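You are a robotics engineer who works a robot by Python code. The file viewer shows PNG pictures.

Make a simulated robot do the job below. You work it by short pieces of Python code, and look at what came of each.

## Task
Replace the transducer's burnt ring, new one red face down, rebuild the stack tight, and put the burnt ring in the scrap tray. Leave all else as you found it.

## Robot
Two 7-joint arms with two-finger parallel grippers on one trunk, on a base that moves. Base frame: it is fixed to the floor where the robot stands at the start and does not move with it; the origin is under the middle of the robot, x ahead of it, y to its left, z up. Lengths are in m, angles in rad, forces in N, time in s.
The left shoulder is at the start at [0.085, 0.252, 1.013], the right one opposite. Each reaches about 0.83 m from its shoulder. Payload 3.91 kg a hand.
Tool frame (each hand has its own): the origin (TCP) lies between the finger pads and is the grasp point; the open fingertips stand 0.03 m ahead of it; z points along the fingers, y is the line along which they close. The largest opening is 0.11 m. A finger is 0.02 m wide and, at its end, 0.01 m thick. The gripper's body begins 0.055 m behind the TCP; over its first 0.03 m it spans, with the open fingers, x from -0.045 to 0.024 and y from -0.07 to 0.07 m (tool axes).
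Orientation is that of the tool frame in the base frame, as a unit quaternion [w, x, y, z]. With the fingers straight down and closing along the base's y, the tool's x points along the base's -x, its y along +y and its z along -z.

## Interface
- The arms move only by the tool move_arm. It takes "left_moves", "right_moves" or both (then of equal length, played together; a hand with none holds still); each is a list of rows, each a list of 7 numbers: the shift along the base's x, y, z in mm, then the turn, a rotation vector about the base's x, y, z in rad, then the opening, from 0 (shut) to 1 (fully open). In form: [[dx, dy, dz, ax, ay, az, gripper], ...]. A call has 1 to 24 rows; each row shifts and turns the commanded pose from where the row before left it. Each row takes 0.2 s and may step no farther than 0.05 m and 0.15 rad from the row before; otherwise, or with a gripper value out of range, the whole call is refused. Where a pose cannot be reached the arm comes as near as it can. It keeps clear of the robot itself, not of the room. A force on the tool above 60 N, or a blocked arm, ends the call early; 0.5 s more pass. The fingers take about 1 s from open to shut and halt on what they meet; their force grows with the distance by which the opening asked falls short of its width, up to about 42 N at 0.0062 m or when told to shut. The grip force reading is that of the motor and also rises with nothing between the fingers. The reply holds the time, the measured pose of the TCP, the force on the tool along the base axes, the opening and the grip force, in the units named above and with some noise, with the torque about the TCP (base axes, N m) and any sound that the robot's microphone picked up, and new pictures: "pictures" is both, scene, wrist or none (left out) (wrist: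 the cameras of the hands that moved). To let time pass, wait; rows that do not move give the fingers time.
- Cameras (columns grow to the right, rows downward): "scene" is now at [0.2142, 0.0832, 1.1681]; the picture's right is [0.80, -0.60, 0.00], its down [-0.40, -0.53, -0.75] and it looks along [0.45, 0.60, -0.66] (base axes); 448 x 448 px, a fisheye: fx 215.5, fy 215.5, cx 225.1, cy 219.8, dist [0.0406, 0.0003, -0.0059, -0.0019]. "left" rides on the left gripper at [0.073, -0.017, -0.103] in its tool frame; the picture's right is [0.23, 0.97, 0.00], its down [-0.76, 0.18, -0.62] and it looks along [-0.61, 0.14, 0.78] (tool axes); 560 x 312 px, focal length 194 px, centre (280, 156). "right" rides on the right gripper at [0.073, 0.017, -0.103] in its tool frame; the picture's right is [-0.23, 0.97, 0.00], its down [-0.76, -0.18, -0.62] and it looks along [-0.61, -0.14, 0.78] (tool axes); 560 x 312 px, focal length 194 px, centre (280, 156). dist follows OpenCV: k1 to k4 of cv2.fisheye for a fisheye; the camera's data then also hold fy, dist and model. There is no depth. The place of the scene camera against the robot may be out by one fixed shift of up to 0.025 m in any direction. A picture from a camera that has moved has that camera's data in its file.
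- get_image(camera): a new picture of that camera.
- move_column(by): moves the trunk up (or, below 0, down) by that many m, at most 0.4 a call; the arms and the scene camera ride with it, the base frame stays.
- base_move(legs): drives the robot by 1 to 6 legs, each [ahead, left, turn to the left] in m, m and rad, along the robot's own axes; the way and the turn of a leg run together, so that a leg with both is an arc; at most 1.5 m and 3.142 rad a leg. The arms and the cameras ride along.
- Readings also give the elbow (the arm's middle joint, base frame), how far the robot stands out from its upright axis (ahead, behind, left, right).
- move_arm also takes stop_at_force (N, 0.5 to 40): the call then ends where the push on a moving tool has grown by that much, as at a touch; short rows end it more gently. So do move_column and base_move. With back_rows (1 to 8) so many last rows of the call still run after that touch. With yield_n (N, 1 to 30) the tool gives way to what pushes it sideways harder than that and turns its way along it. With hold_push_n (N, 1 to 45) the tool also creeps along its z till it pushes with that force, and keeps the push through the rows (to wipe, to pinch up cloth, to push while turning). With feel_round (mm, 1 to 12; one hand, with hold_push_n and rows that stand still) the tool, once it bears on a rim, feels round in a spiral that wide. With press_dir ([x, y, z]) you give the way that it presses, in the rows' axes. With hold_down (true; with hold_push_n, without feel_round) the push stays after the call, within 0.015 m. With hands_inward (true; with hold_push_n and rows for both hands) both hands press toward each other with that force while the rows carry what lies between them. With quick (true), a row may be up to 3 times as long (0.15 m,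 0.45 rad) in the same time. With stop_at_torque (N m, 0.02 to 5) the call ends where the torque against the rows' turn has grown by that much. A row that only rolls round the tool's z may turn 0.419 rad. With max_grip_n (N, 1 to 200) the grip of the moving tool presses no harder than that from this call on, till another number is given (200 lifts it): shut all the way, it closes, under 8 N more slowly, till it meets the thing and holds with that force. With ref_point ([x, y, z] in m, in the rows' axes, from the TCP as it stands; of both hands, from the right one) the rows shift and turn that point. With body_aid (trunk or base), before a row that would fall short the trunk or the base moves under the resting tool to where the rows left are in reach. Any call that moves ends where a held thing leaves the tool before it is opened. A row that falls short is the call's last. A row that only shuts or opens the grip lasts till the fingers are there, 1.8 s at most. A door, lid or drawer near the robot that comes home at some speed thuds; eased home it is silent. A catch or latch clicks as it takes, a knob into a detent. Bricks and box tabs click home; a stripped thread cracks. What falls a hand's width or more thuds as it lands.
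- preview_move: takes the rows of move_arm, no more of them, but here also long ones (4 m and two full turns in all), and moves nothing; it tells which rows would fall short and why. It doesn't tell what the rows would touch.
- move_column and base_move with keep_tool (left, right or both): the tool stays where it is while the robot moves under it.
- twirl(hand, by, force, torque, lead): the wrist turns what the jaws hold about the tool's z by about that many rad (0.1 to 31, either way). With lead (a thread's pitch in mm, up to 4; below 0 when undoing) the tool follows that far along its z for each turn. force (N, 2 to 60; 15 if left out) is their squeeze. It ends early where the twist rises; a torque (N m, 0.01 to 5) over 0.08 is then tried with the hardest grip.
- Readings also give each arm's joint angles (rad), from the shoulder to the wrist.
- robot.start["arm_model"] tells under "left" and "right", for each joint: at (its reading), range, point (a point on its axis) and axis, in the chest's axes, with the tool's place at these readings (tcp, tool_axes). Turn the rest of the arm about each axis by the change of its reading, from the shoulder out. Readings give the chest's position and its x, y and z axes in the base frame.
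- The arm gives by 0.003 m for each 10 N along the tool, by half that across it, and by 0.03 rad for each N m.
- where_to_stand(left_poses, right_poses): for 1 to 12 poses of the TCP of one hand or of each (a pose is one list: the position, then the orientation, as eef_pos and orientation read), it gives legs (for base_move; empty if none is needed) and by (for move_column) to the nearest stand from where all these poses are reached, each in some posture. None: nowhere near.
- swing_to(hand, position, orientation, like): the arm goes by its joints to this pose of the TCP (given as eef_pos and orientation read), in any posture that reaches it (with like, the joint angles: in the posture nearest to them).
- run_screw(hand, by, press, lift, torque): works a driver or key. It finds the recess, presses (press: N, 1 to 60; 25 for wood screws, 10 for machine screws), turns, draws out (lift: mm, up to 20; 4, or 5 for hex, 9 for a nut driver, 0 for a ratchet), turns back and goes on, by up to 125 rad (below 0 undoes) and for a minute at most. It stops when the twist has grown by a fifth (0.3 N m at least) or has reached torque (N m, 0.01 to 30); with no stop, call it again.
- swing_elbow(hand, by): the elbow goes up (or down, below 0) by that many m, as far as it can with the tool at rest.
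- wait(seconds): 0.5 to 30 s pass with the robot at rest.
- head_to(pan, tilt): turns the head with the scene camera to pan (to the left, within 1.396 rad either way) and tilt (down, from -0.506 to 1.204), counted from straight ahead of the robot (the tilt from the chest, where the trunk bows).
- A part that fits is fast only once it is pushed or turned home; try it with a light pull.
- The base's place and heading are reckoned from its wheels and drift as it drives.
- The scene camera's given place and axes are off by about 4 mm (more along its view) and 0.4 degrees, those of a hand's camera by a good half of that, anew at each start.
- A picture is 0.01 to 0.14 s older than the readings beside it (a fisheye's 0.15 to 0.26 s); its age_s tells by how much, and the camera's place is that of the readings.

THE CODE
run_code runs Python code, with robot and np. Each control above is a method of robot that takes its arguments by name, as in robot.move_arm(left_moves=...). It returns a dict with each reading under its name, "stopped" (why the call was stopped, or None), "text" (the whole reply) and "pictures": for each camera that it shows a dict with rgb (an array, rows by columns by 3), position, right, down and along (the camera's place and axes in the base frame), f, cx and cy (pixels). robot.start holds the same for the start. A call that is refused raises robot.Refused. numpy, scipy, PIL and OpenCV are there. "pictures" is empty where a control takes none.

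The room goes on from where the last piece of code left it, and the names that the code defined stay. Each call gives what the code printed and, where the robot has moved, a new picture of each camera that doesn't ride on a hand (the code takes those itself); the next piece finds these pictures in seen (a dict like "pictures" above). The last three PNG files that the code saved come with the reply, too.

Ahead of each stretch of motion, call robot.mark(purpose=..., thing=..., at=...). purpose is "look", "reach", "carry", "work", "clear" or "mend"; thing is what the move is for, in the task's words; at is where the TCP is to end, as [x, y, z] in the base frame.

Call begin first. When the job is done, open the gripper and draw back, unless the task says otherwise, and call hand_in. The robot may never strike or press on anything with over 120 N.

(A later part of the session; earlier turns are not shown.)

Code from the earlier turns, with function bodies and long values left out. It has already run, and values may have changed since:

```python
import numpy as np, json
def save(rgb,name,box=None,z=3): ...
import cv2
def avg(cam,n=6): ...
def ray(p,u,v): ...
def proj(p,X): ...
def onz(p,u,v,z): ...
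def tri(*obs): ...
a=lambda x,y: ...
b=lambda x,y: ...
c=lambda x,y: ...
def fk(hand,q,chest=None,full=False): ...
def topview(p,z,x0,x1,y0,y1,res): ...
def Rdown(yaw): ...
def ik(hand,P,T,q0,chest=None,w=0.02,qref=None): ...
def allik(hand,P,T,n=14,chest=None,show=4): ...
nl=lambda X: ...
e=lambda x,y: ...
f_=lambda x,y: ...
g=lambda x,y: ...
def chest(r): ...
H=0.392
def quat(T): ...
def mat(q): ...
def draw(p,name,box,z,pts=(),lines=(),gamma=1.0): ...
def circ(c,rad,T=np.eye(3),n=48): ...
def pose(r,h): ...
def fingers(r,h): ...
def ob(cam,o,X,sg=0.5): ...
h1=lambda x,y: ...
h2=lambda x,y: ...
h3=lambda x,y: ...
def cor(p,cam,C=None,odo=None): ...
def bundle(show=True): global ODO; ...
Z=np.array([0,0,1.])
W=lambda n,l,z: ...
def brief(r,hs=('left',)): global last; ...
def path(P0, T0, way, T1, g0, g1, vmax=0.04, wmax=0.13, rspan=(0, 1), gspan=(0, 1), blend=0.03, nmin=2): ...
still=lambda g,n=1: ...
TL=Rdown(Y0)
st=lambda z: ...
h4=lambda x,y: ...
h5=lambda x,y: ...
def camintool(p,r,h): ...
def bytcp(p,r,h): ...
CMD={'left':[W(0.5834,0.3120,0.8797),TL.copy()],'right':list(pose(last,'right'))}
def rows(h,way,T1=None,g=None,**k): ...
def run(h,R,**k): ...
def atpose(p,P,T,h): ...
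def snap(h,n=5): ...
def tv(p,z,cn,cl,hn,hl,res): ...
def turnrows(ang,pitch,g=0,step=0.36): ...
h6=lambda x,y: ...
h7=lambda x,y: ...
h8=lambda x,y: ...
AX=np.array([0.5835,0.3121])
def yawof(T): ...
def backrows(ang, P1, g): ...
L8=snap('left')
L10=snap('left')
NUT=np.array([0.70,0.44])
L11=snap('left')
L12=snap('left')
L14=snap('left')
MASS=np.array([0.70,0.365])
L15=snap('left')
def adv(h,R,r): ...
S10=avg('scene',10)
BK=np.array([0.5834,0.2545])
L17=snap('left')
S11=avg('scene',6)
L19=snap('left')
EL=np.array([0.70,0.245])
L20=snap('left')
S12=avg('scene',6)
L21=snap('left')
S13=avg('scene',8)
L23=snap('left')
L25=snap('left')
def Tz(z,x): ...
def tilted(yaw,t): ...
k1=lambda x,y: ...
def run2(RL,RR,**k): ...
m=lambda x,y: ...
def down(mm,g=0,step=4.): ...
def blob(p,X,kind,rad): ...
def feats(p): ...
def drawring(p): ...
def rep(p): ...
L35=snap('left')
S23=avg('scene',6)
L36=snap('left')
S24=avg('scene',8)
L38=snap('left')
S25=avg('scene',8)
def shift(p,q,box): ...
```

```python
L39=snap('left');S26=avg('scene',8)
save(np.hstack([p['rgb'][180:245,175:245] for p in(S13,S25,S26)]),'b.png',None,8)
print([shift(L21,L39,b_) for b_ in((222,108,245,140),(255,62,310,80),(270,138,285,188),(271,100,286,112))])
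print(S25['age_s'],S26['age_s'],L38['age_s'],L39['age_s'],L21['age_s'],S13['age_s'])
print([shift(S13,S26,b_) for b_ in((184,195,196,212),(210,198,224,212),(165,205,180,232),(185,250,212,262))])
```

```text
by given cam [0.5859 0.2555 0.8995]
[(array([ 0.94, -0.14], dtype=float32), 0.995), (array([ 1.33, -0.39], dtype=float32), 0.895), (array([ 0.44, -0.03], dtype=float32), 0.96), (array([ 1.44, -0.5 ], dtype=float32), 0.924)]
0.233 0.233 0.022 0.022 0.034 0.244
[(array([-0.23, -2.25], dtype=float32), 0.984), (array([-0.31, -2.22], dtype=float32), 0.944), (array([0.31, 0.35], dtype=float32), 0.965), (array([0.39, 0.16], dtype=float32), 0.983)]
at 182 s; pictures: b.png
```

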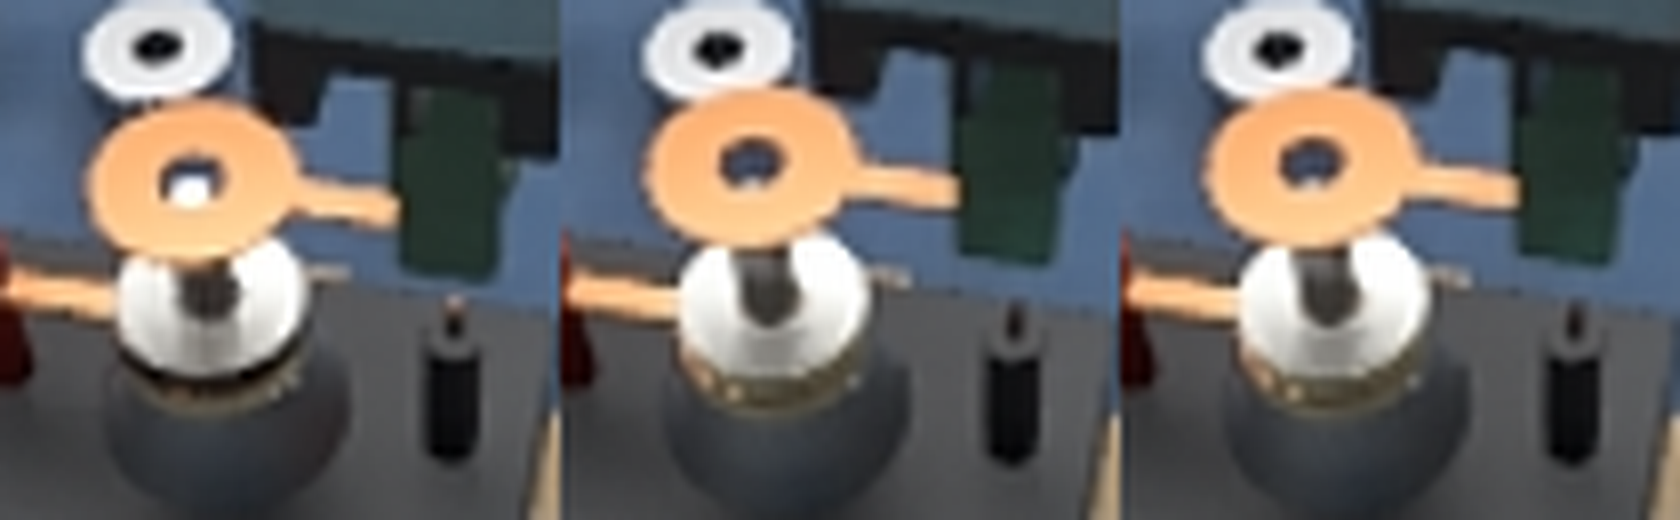

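```python
CMD['left'][0]+=W(0.0013,0.0001,0)
r=run('left',[[*W(-1.3,0.1,-2),0,0,0,0]]+[[0,0,-4.,0,0,0,0]]*5+[[0,0,-2.,0,0,0,0]]*2+still(0,2),stop_at_force=3)
L40=snap('left');save(np.hstack([(255*(p['rgb'][55:205,215:345]/255.)**.7) for p in(L20,L40)]),'a.png',None,6)
S27=avg('scene',8);save(np.hstack([p['rgb'][180:245,175:245] for p in(S12,S27)]),'b.png',None,10)
print([shift(L20,L40,b_) for b_ in((218,106,238,146),(255,62,310,80),(300,72,332,100),(270,138,285,188),(272,110,285,120))])
```

```text
left t 183.9 nlz [0.5836 0.2561 0.8741] yaw-H 1.57 z [ 0. -0. -1.] F [-0.1 -0.5 -0.5] M [-0.03 -0.02  0.04] w 0.0121 g 41.5 q [2.211, 0.389, -1.456, 1.826, -1.511, 1.686, -0.127] stop None
    ['left_mean force: [0.18, -0.14, -0.72]', 'right_mean force: [-0.43, 0.13, 0.2]', "left joints allow a turn about the tool's z of: [2.793, -3.142]"]
    cmd left [0.5834 0.2547 0.873 ]
    by given cam [0.5851 0.2565 0.874 ]
[(array([-0.66, -0.1 ], dtype=float32), 0.996), (array([-0.96, -0.06], dtype=float32), 0.997), (array([-1.23, -0.22], dtype=float32), 0.971), (array([0.35, 0.16], dtype=float32), 0.934), (array([-1.17,  5.28], dtype=float32), 0.548)]
at 184 s; pictures: scene, a.png, b.png
```

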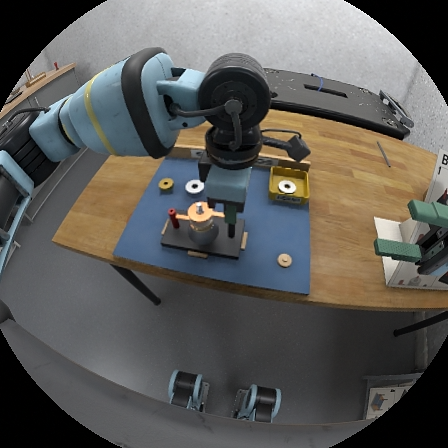

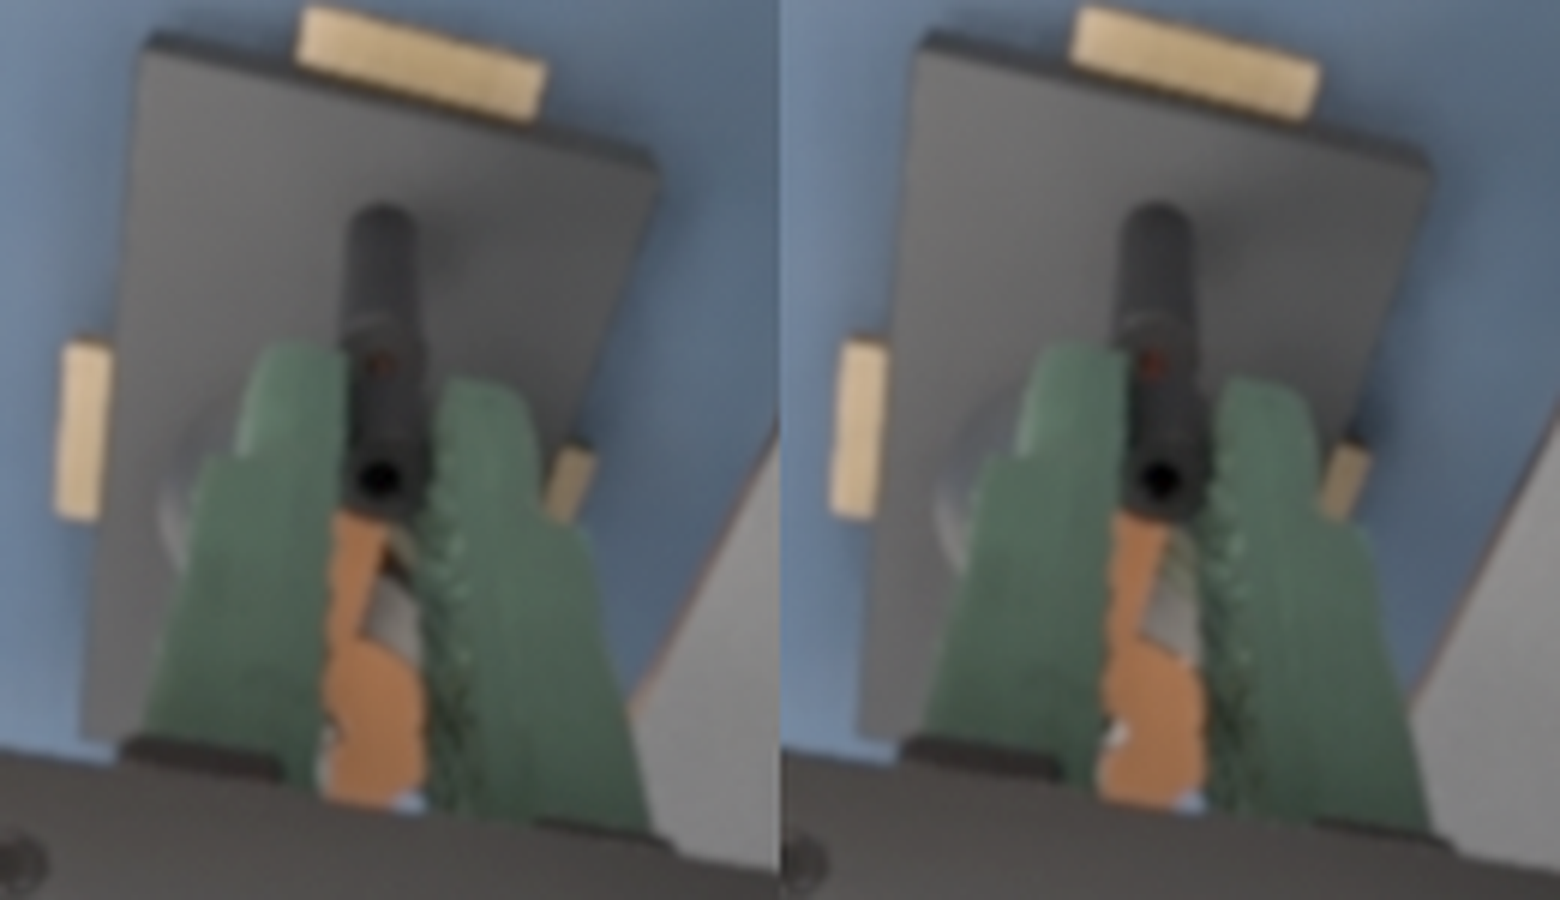

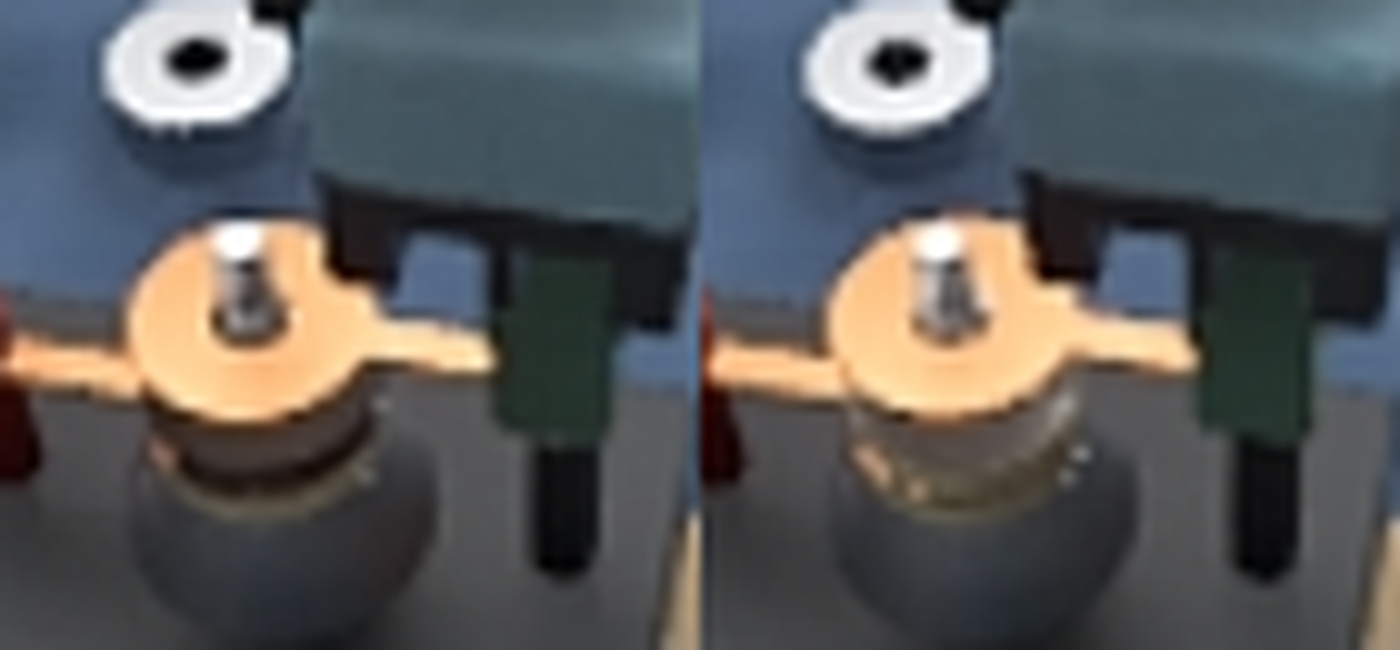

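```python
CMD['left'][0]+=W(-0.0009,-0.0003,0.0003)
r=run('left',[[*W(0.9,0.25,0),0,0,-0.004,0]])
r=run('left',[[0,0,-1.,0,0,0,0]]*2+[[0,0,-1.5,0,0,0,0]]*12,stop_at_force=4.5)
L41=snap('left');save(np.hstack([(255*(p['rgb'][55:205,215:345]/255.)**.7) for p in(L19,L41)]),'a.png',None,6)
S28=avg('scene',8);save(np.hstack([p['rgb'][180:245,175:245] for p in(S11,S28)]),'b.png',None,10)
print([shift(L19,L41,b_) for b_ in((216,112,236,152),(255,62,315,85),(300,72,335,105),(270,138,285,188))])
```

```text
left t 184.6 nlz [0.5837 0.255  0.8741] yaw-H 1.57 z [ 0. -0. -1.] F [0.1 0.5 0.1] M [-0.04 -0.    0.03] w 0.0121 g 41.8 q [2.211, 0.387, -1.456, 1.822, -1.511, 1.686, -0.129] stop None
    ["left joints allow a turn about the tool's z of: [2.793, -3.142]"]
    cmd left [0.5834 0.2546 0.8733]
left t 188.1 nlz [0.5835 0.2568 0.8553] yaw-H 1.57 z [-0.001  0.002 -1.   ] F [ 1.2  0.2 -0.2] M [ 0.02 -0.02 -0.01] w 0.0121 g 41.7 q [2.201, 0.394, -1.492, 1.833, -1.534, 1.649, -0.129] stop stopped in row 14 (left hand): the force on the tool changed by as much as was asked; the commanded pose now lies on the row's line, as far along as the tool got
    ["left joints allow a turn about the tool's z of: [2.793, -3.142]", "stopped in row 14 (left hand): the force on the tool changed by as much as was asked; the commanded pose now lies on the row's line, as far along as the tool got"]
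    cmd left [0.5834 0.2546 0.8553]
    by given cam [0.584  0.2563 0.8557]
[(array([-0.37, -0.08], dtype=float32), 0.987), (array([-0.3 , -0.54], dtype=float32), 0.997), (array([-0.2 , -0.26], dtype=float32), 0.966), (array([0.08, 0.04], dtype=float32), 0.986)]
at 188 s; pictures: scene, a.png, b.png
```

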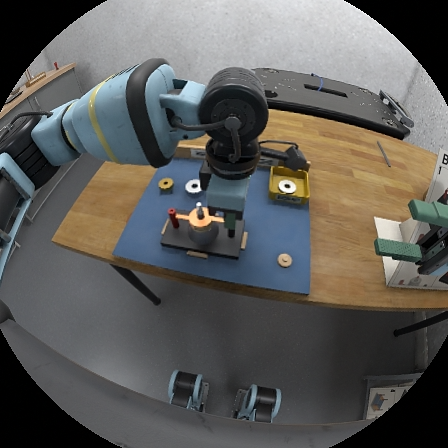

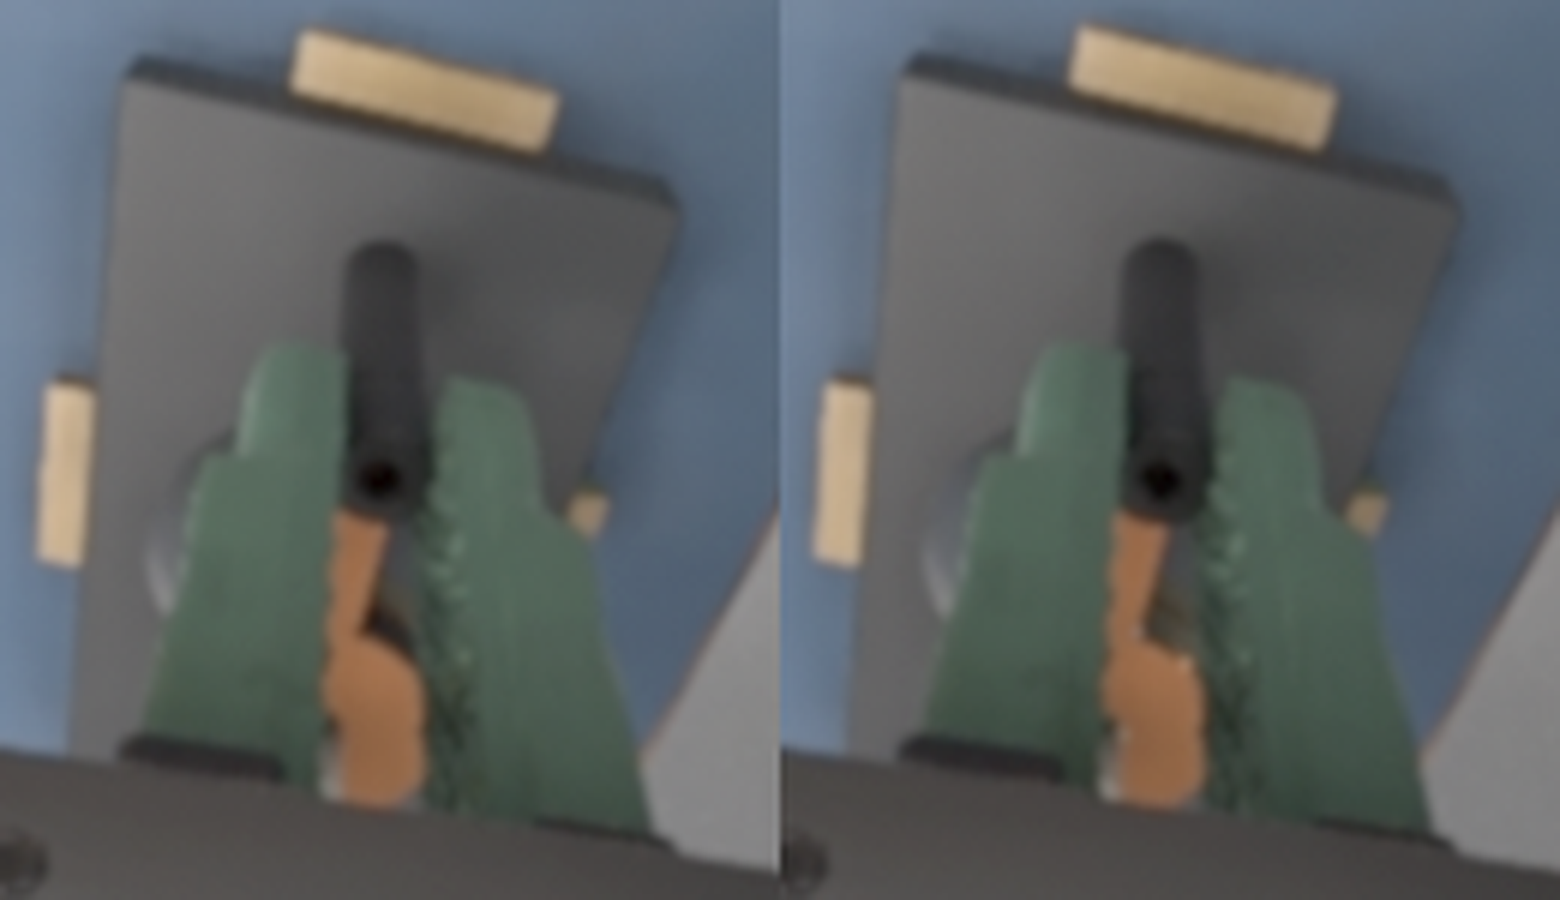

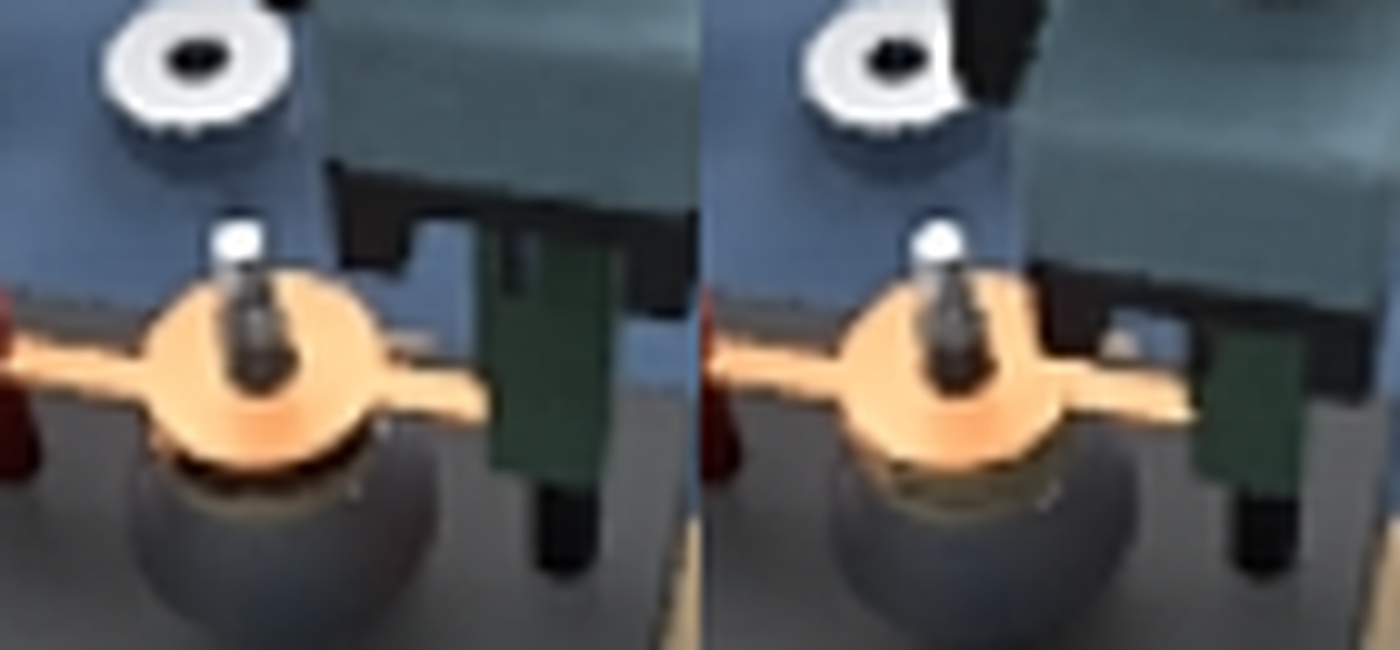

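```python
robot.mark(purpose='clear',thing='black electrode of the stack',at=list(W(*BK,0.90)))
r=run('left',still(0.3))
robot.mark(purpose='reach',thing='back mass of the stack',at=list(W(*MASS,0.7962)))
CMD['left']=[W(BK[0],BK[1]+0.0003,0.8557),TL.copy()]
r=run('left',rows('left',[W(*BK,0.925),W(*MASS,0.895),W(*MASS,0.7965)],TL,0.56,gspan=(.35,.7),vmax=0.04)+still(0.56))
L42=snap('left');save(np.hstack([p['rgb'][80:205,220:340] for p in(L17,L42)]),'a.png',None,6)
print(shift(L17,L42,(250,104,310,166)),shift(L14,L42,(262,120,296,150)))
S29=avg('scene',8);save(np.hstack([p['rgb'][180:245,175:245] for p in(S10,S29)]),'b.png',None,10)
```

```text
left t 188.7 nlz [0.5835 0.2568 0.8552] yaw-H 1.57 z [-0.001  0.002 -1.   ] F [1.  0.  0.1] M [-0.01  0.02  0.03] w 0.0329 g 0.1 q [2.201, 0.394, -1.492, 1.833, -1.534, 1.651, -0.129] stop None
    ['left_mean force: [0.07, 0.43, 0.07]', 'right_mean force: [-0.23, -0.12, 0.0]', "left joints allow a turn about the tool's z of: [2.793, -3.142]"]
    cmd left [0.5834 0.2546 0.8553]
left t 191.2 nlz [0.6998 0.3662 0.7954] yaw-H 1.57 z [-0.001  0.002 -1.   ] F [-0.1 -0.2 -0.3] M [-0.01  0.   -0.01] w 0.0619 g 0.1 q [2.096, 0.532, -1.525, 1.484, -1.646, 1.567, -0.621] stop None
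    ["left joints allow a turn about the tool's z of: [2.269, -3.665]"]
    cmd left [0.7    0.365  0.7965]
    by given cam [0.7002 0.3664 0.7958]
(array([ 0.04, -0.82], dtype=float32), 0.986) None
at 191 s; pictures: scene, a.png, b.png
```

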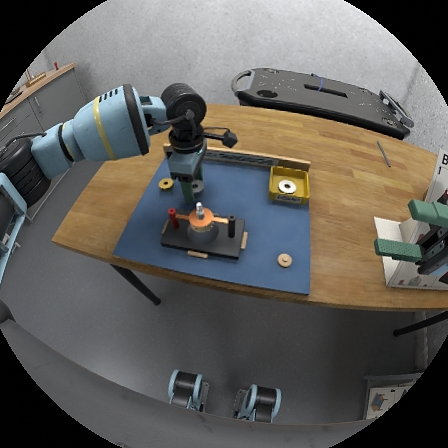

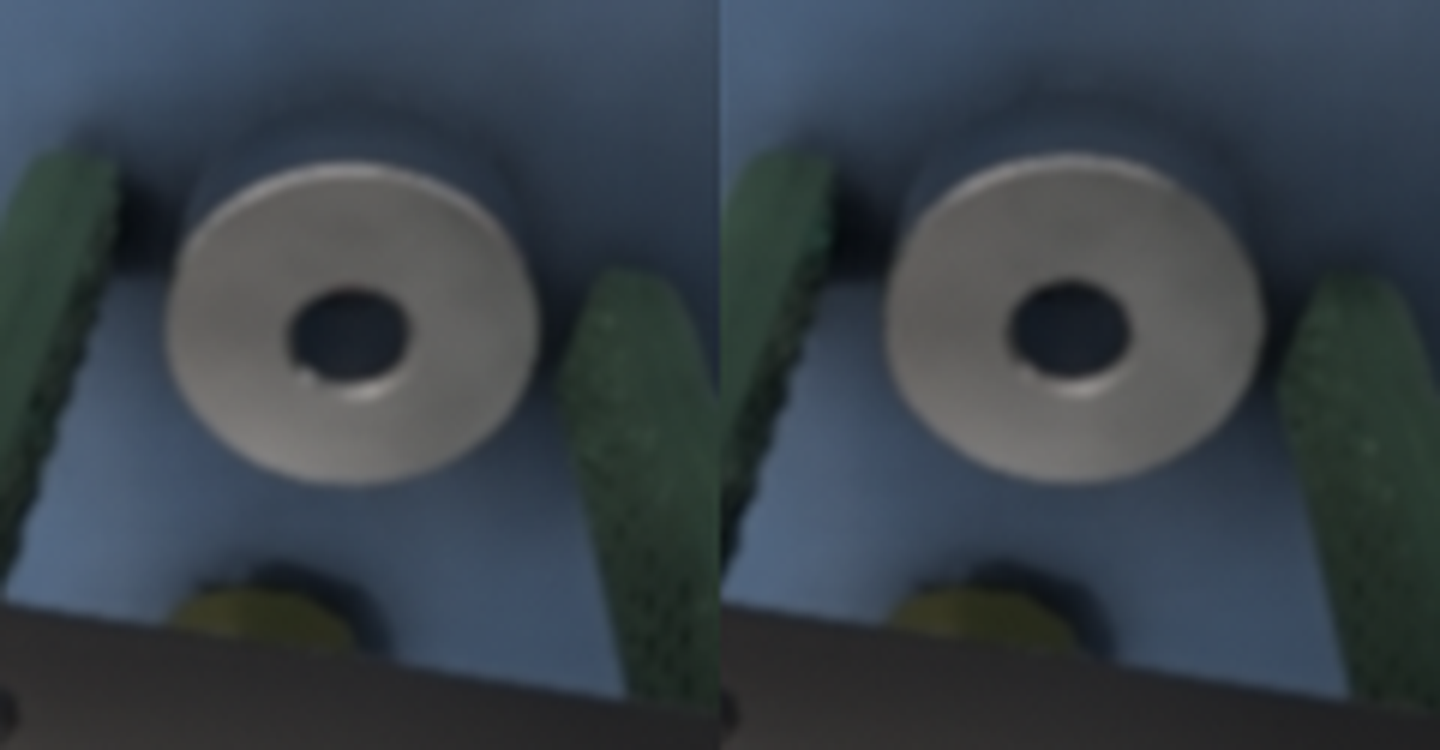

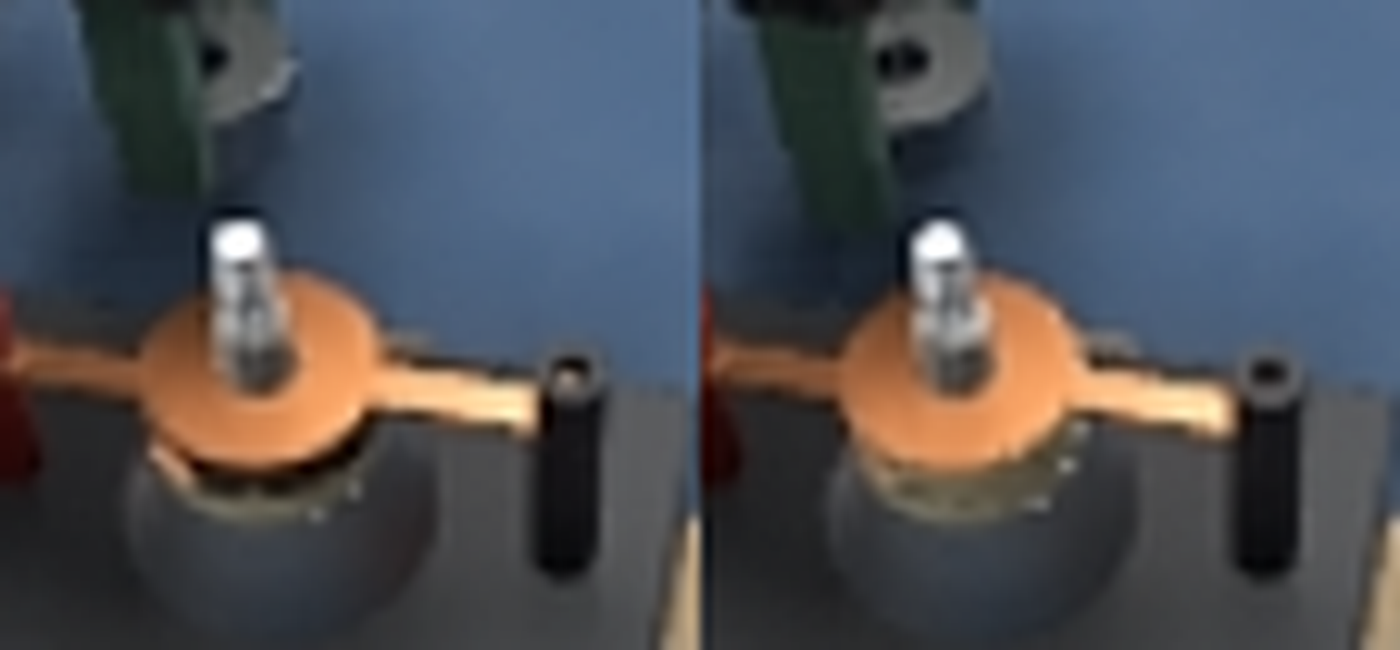

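```python
CMD['left'][0]+=W(0,0.0004,-0.0007)
r=run('left',[[*W(0,-1.0,0.6),0,0,0,0.47]]+still(0),max_grip_n=30)
robot.mark(purpose='carry',thing='back mass of the stack',at=list(W(*AX,0.861)))
r=run('left',rows('left',[W(*MASS,0.91),W(*AX,0.925),W(AX[0],AX[1]+.0003,0.905)],vmax=0.03)+still(0))
L43=snap('left');save(np.hstack([p['rgb'][0:190,215:350] for p in(L15,L43)]),'a.png',None,5)
print([shift(L15,L43,b_) for b_ in((226,48,250,95),(282,22,310,60),(305,70,335,112),(256,72,304,97),(252,106,308,164))])
rep(L43);rep(L15)
```

```text
left t 192.7 nlz [0.6989 0.3656 0.7962] yaw-H 1.57 z [-0.001  0.002 -1.   ] F [-0.2  0.6 -0.2] M [-0.   -0.01  0.  ] w 0.0435 g 25.0 q [2.098, 0.531, -1.524, 1.482, -1.644, 1.569, -0.62] stop None
    ["left joints allow a turn about the tool's z of: [2.269, -3.665]"]
    cmd left [0.7    0.3644 0.7964]
left t 195.3 nlz [0.5841 0.3122 0.904 ] yaw-H 1.57 z [-0.001  0.002 -1.   ] F [-0.  -0.6 -2.2] M [ 0.04 -0.01  0.  ] w 0.0435 g 25.4 q [2.258, 0.546, -1.415, 1.899, -1.445, 1.735, -0.201] stop None
    ["left joints allow a turn about the tool's z of: [2.793, -3.142]"]
    cmd left [0.5835 0.3124 0.905 ]
    by given cam [0.5846 0.3117 0.9059]
[(array([-0.01,  0.64], dtype=float32), 0.999), (array([0.87, 1.18], dtype=float32), 0.99), (array([0.42, 0.17], dtype=float32), 0.976), (array([ 0.91, -1.5 ], dtype=float32), 0.958), (array([-0.05, -0.35], dtype=float32), 0.983)]
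[0.5835 0.3124 0.905 ] {'pin': array([-1.3,  0.5]), 'clN': array([-0.24,  0.52]), 'clF': array([-1.65, -0.52])} [-0.0011  0.0017 -1.    ]
[0.5835 0.3121 0.906 ] {'pin': array([-0.89,  0.02]), 'clN': array([-0.09,  1.02]), 'clF': array([-1.61, -0.96])} [-0.0022  0.0033 -1.    ]
at 195 s; pictures: scene, a.png
```

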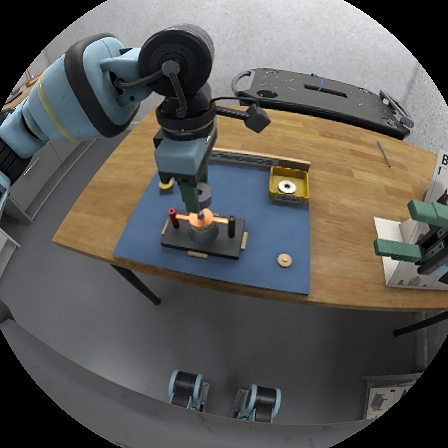

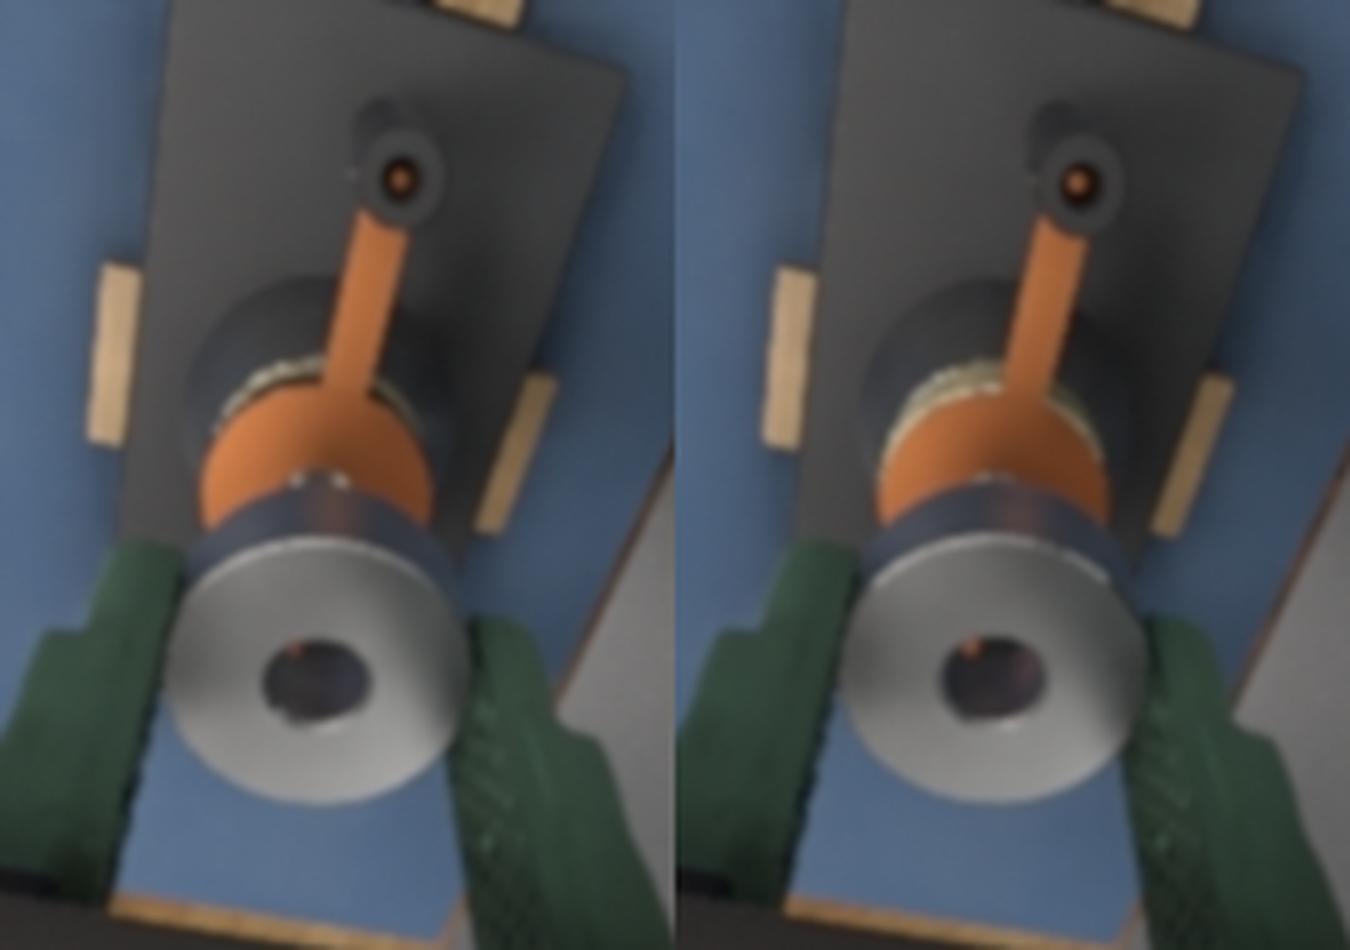

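```python
r=run('left',[[*W(-0.1,0.5,-2),0,0,0,0]]+down(45),stop_at_force=6)
L44=snap('left');save(np.hstack([p['rgb'][0:190,215:350] for p in(L14,L44)]),'a.png',None,5)
print([shift(L14,L44,b_) for b_ in((218,58,242,108),(285,30,318,64),(312,82,340,120),(252,106,308,164))])
```

```text
left t 198.9 nlz [0.5833 0.3129 0.8595] yaw-H 1.57 z [-0.001  0.002 -1.   ] F [-0.4 -0.3  0.4] M [0.03 0.06 0.02] w 0.0435 g 25.2 q [2.18, 0.56, -1.459, 1.927, -1.534, 1.676, -0.201] stop None
    ["left joints allow a turn about the tool's z of: [2.793, -3.142]"]
    cmd left [0.5834 0.3129 0.858 ]
    by given cam [0.5837 0.3135 0.8587]
[(array([0.1 , 0.17], dtype=float32), 0.998), (array([ 0.46, -0.41], dtype=float32), 0.958), (array([ 0.41, -0.04], dtype=float32), 0.982), (array([ 0.25, -0.31], dtype=float32), 0.974)]
at 199 s; pictures: scene, a.png
```

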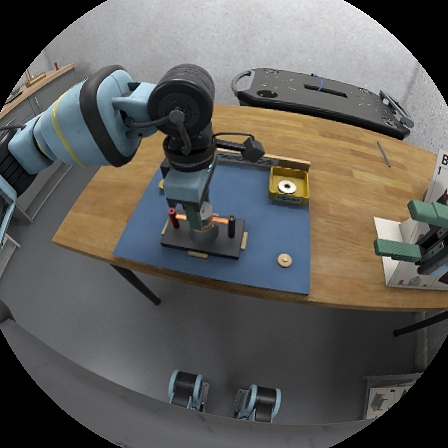

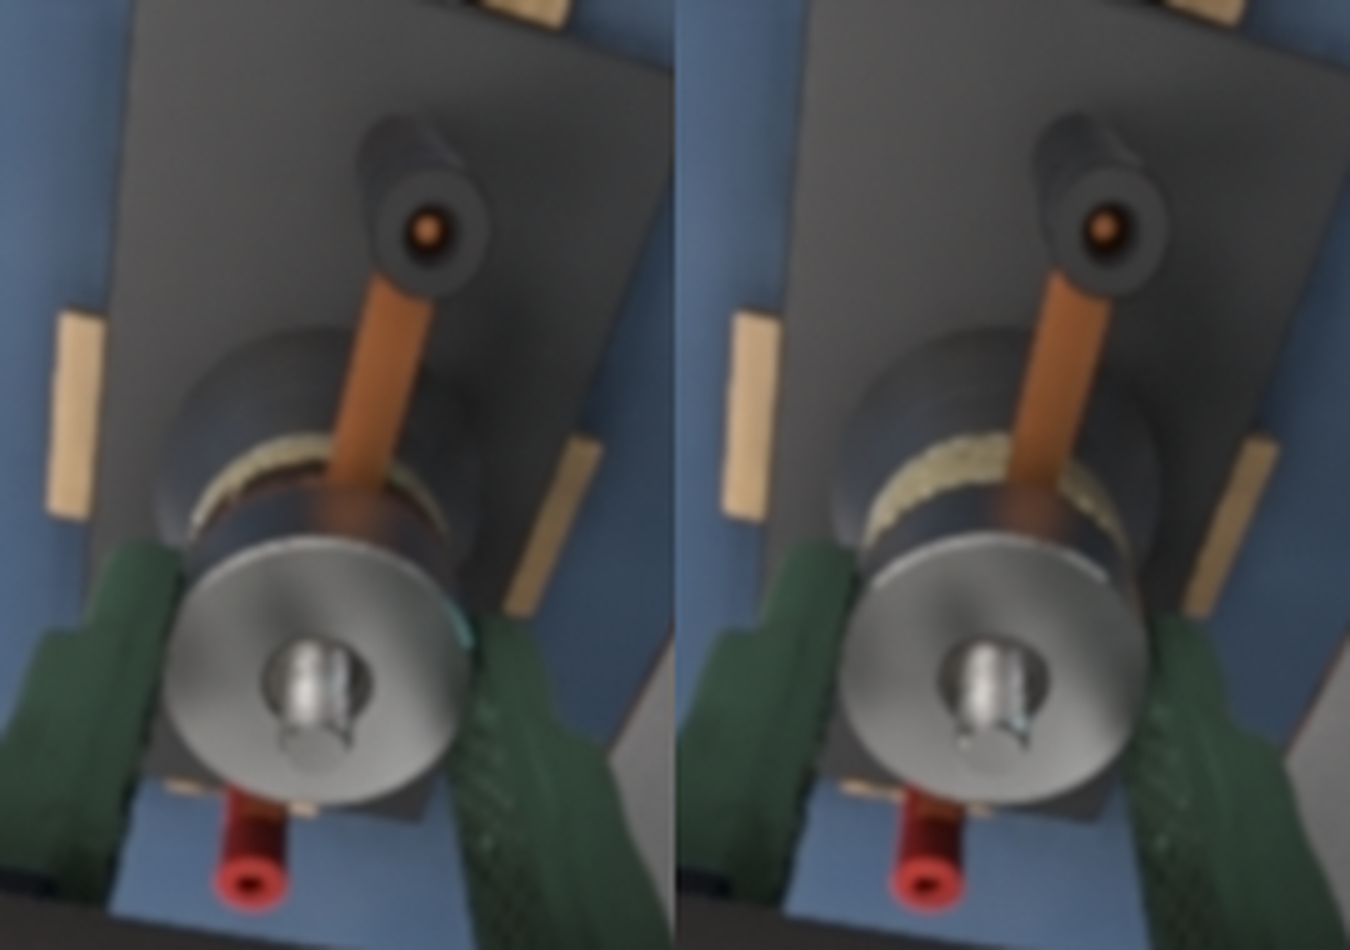

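```python
robot.mark(purpose='clear',thing='back mass of the stack',at=list(W(*AX,0.91)))
r=run('left',still(0.54))
robot.mark(purpose='reach',thing='stack nut',at=list(W(*NUT,0.7978)))
r=run('left',rows('left',[CMD['left'][0]*[1,1,0]+Z*0.93,W(*NUT,0.89),W(*NUT,0.7975)],Rdown(H+np.pi),0.5,rspan=(.1,.85),gspan=(.35,.7),vmax=0.04,wmax=0.145)+still(0.5))
L45=snap('left');save(np.hstack([p['rgb'][80:205,220:340] for p in(L11,L45)]),'a.png',None,6)
print(shift(L11,L45,(256,106,301,160)),shift(L12,L45,(250,104,306,160)))
```

```text
left t 199.5 nlz [0.5835 0.3123 0.858 ] yaw-H 1.57 z [-0.001  0.002 -1.   ] F [-0.3 -1.   0.5] M [-0.03  0.01  0.01] w 0.0592 g 0.0 q [2.178, 0.56, -1.461, 1.925, -1.536, 1.676, -0.202] stop None
    ['left_mean force: [0.19, -0.36, 0.11]', 'right_mean force: [-0.22, 0.02, -0.2]', "left joints allow a turn about the tool's z of: [2.793, -3.142]"]
    cmd left [0.5834 0.3129 0.858 ]
left t 203.4 nlz [0.7007 0.4393 0.7993] yaw-H 3.14 z [-0.005 -0.003 -1.   ] F [-0.7 -0.  -0.5] M [ 0.03 -0.   -0.01] w 0.0559 g 0.1 q [2.115, 0.691, -1.541, 1.513, -1.616, 1.557, 0.82] stop None
    ["left joints allow a turn about the tool's z of: [3.665, -2.094]"]
    cmd left [0.7    0.44   0.7975]
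    by given cam [0.7003 0.4401 0.7975]
(array([-1.99,  0.29], dtype=float32), 0.959) (array([-0.83,  0.23], dtype=float32), 0.991)
at 203 s; pictures: scene, a.png
```

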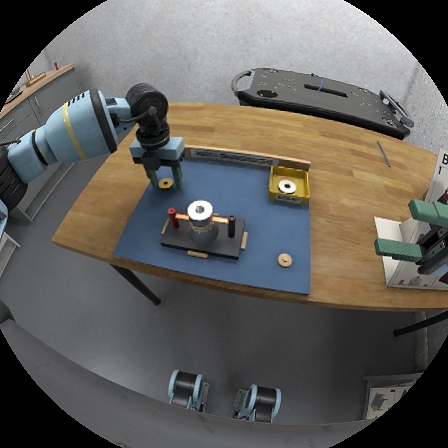

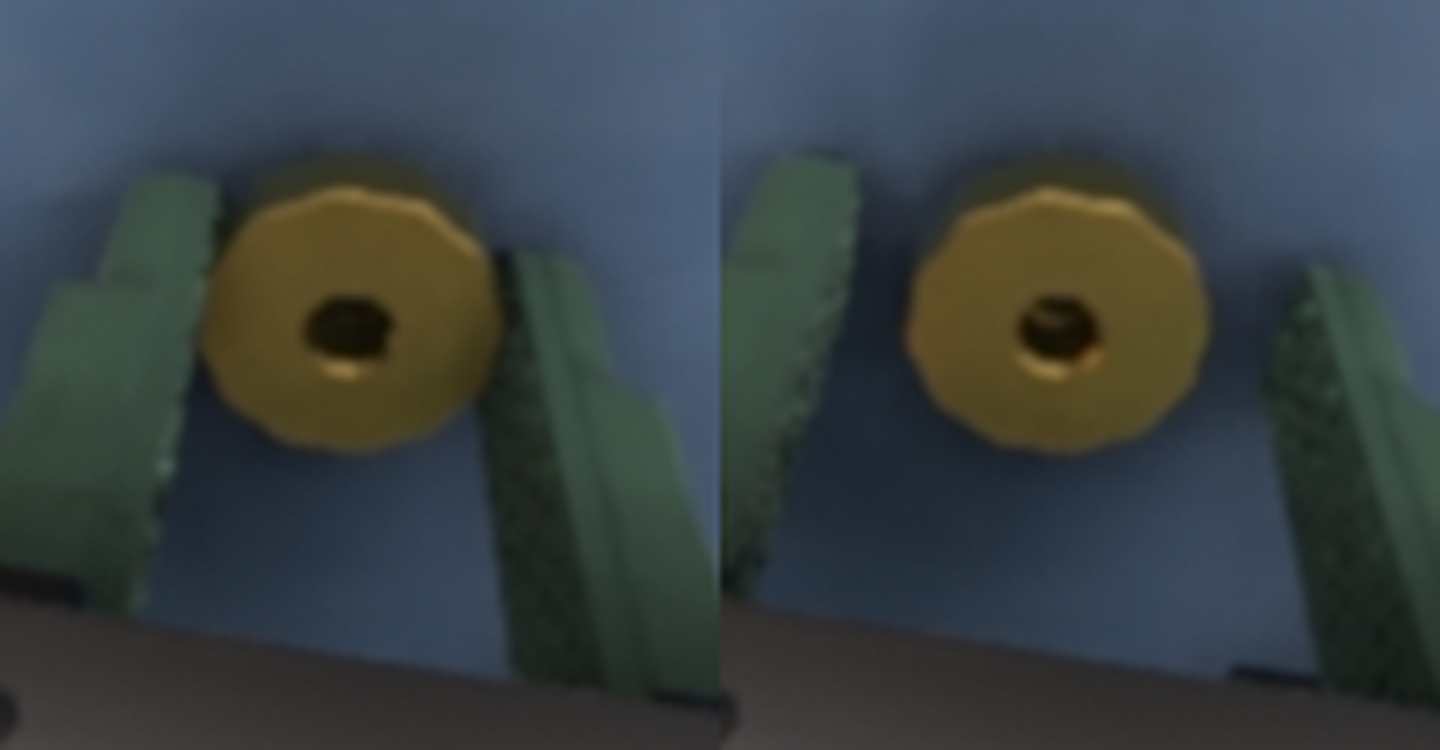

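```python
r=run('left',[[*W(-0.1,1.3,0),0,0,0,0.42]]+still(0),max_grip_n=20)
robot.mark(purpose='carry',thing='stack nut',at=list(W(*AX,0.887)))
TN=Rdown(H+4.452)
r=run('left',rows('left',[CMD['left'][0]*[1,1,0]+Z*0.91,W(*AX,0.925),W(AX[0],AX[1]+.0008,0.9025)],TN,rspan=(.08,.88),vmax=0.03)+still(0,2))
L46=snap('left');save(np.hstack([p['rgb'][0:190,215:350] for p in(L10,L46)]),'a.png',None,5)
print([shift(L10,L46,b_) for b_ in((226,60,250,108),(262,14,292,50),(310,60,334,106),(256,106,301,155))])
```

```text
left t 204.9 nlz [0.6993 0.4417 0.799 ] yaw-H 3.14 z [-0.005 -0.005 -1.   ] F [-0.  -0.3 -0.3] M [ 0.01 -0.02  0.02] w 0.0365 g 20.4 q [2.115, 0.696, -1.539, 1.513, -1.616, 1.557, 0.815] stop None
    ["left joints allow a turn about the tool's z of: [3.665, -2.094]"]
    cmd left [0.6999 0.4413 0.7975]
left t 208.4 nlz [0.5825 0.3129 0.9036] yaw-H -1.835 z [-0.002 -0.001 -1.   ] F [ 0.   0.  -2.3] M [-0.01  0.    0.  ] w 0.0364 g 20.4 q [2.323, 0.559, -1.496, 1.906, -1.408, 1.67, 2.665] stop None
    ['left_mean force: [0.31, -0.01, -1.12]', 'right_mean force: [0.1, 0.0, -0.28]', "left joints allow a turn about the tool's z of: [5.585, -0.349]"]
    cmd left [0.5835 0.3129 0.9025]
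    by given cam [0.5828 0.3138 0.9025]
[(array([0.68, 0.09], dtype=float32), 0.998), (array([ 0.73, -0.72], dtype=float32), 0.997), (array([ 0.62, -1.07], dtype=float32), 0.997), (array([-0.38,  1.  ], dtype=float32), 0.957)]
at 208 s; pictures: scene, a.png
```

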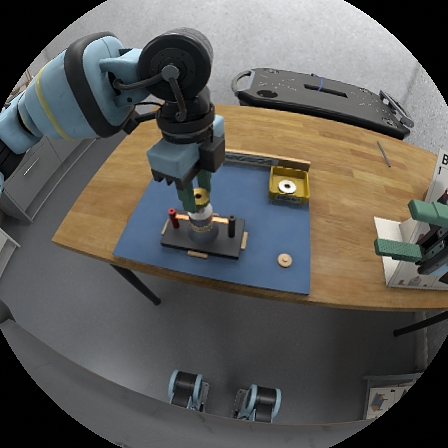

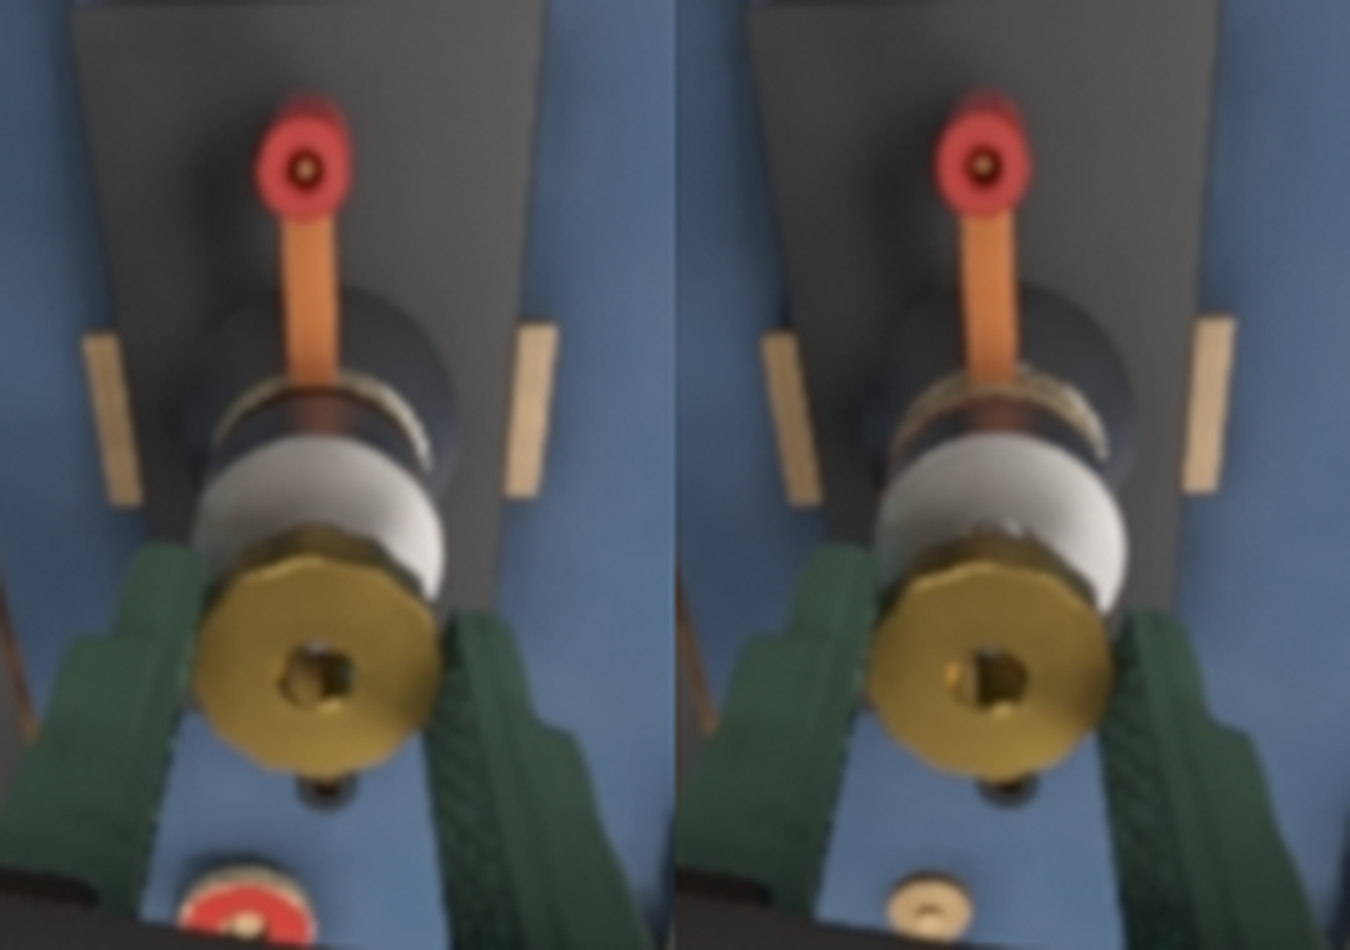

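```python
r=run('left',[[*W(0.8,0.7,-1),0,0,0,0]])
r=run('left',[[0,0,-2.,0,0,0,0]]*3+[[0,0,-1.5,0,0,0,0]]*9,stop_at_force=5)
L47=snap('left');save(np.hstack([p['rgb'][0:190,215:350] for p in(L8,L47)]),'a.png',None,5)
print([shift(L8,L47,b_) for b_ in((224,62,250,112),(262,14,292,50),(310,62,334,110),(256,106,301,155))])
```

```text
left t 208.9 nlz [0.583  0.3146 0.903 ] yaw-H -1.835 z [-0.002 -0.001 -1.   ] F [-0.   0.2 -1.3] M [ 0.01 -0.   -0.01] w 0.0364 g 20.2 q [2.321, 0.562, -1.496, 1.906, -1.408, 1.67, 2.662] stop None
    ["left joints allow a turn about the tool's z of: [5.585, -0.349]"]
    cmd left [0.5843 0.3136 0.9015]
left t 211.6 nlz [0.5841 0.3139 0.888 ] yaw-H -1.835 z [ 0.001 -0.002 -1.   ] F [ 0.6 -0.5 -0.2] M [ 0.01 -0.02  0.01] w 0.0364 g 19.9 q [2.299, 0.564, -1.51, 1.913, -1.436, 1.653, 2.662] stop stopped in row 11 (left hand): the force on the tool changed by as much as was asked; the commanded pose now lies on the row's line, as far along as the tool got
    ["left joints allow a turn about the tool's z of: [5.585, -0.349]", "stopped in row 11 (left hand): the force on the tool changed by as much as was asked; the commanded pose now lies on the row's line, as far along as the tool got"]
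    cmd left [0.5843 0.3136 0.888 ]
    by given cam [0.5836 0.314  0.8891]
[(array([-0.05,  1.69], dtype=float32), 0.996), (array([-0.76,  2.33], dtype=float32), 0.984), (array([-0.88,  0.82], dtype=float32), 0.998), (array([-0.26,  0.71], dtype=float32), 0.974)]
at 212 s; pictures: scene, a.png
```

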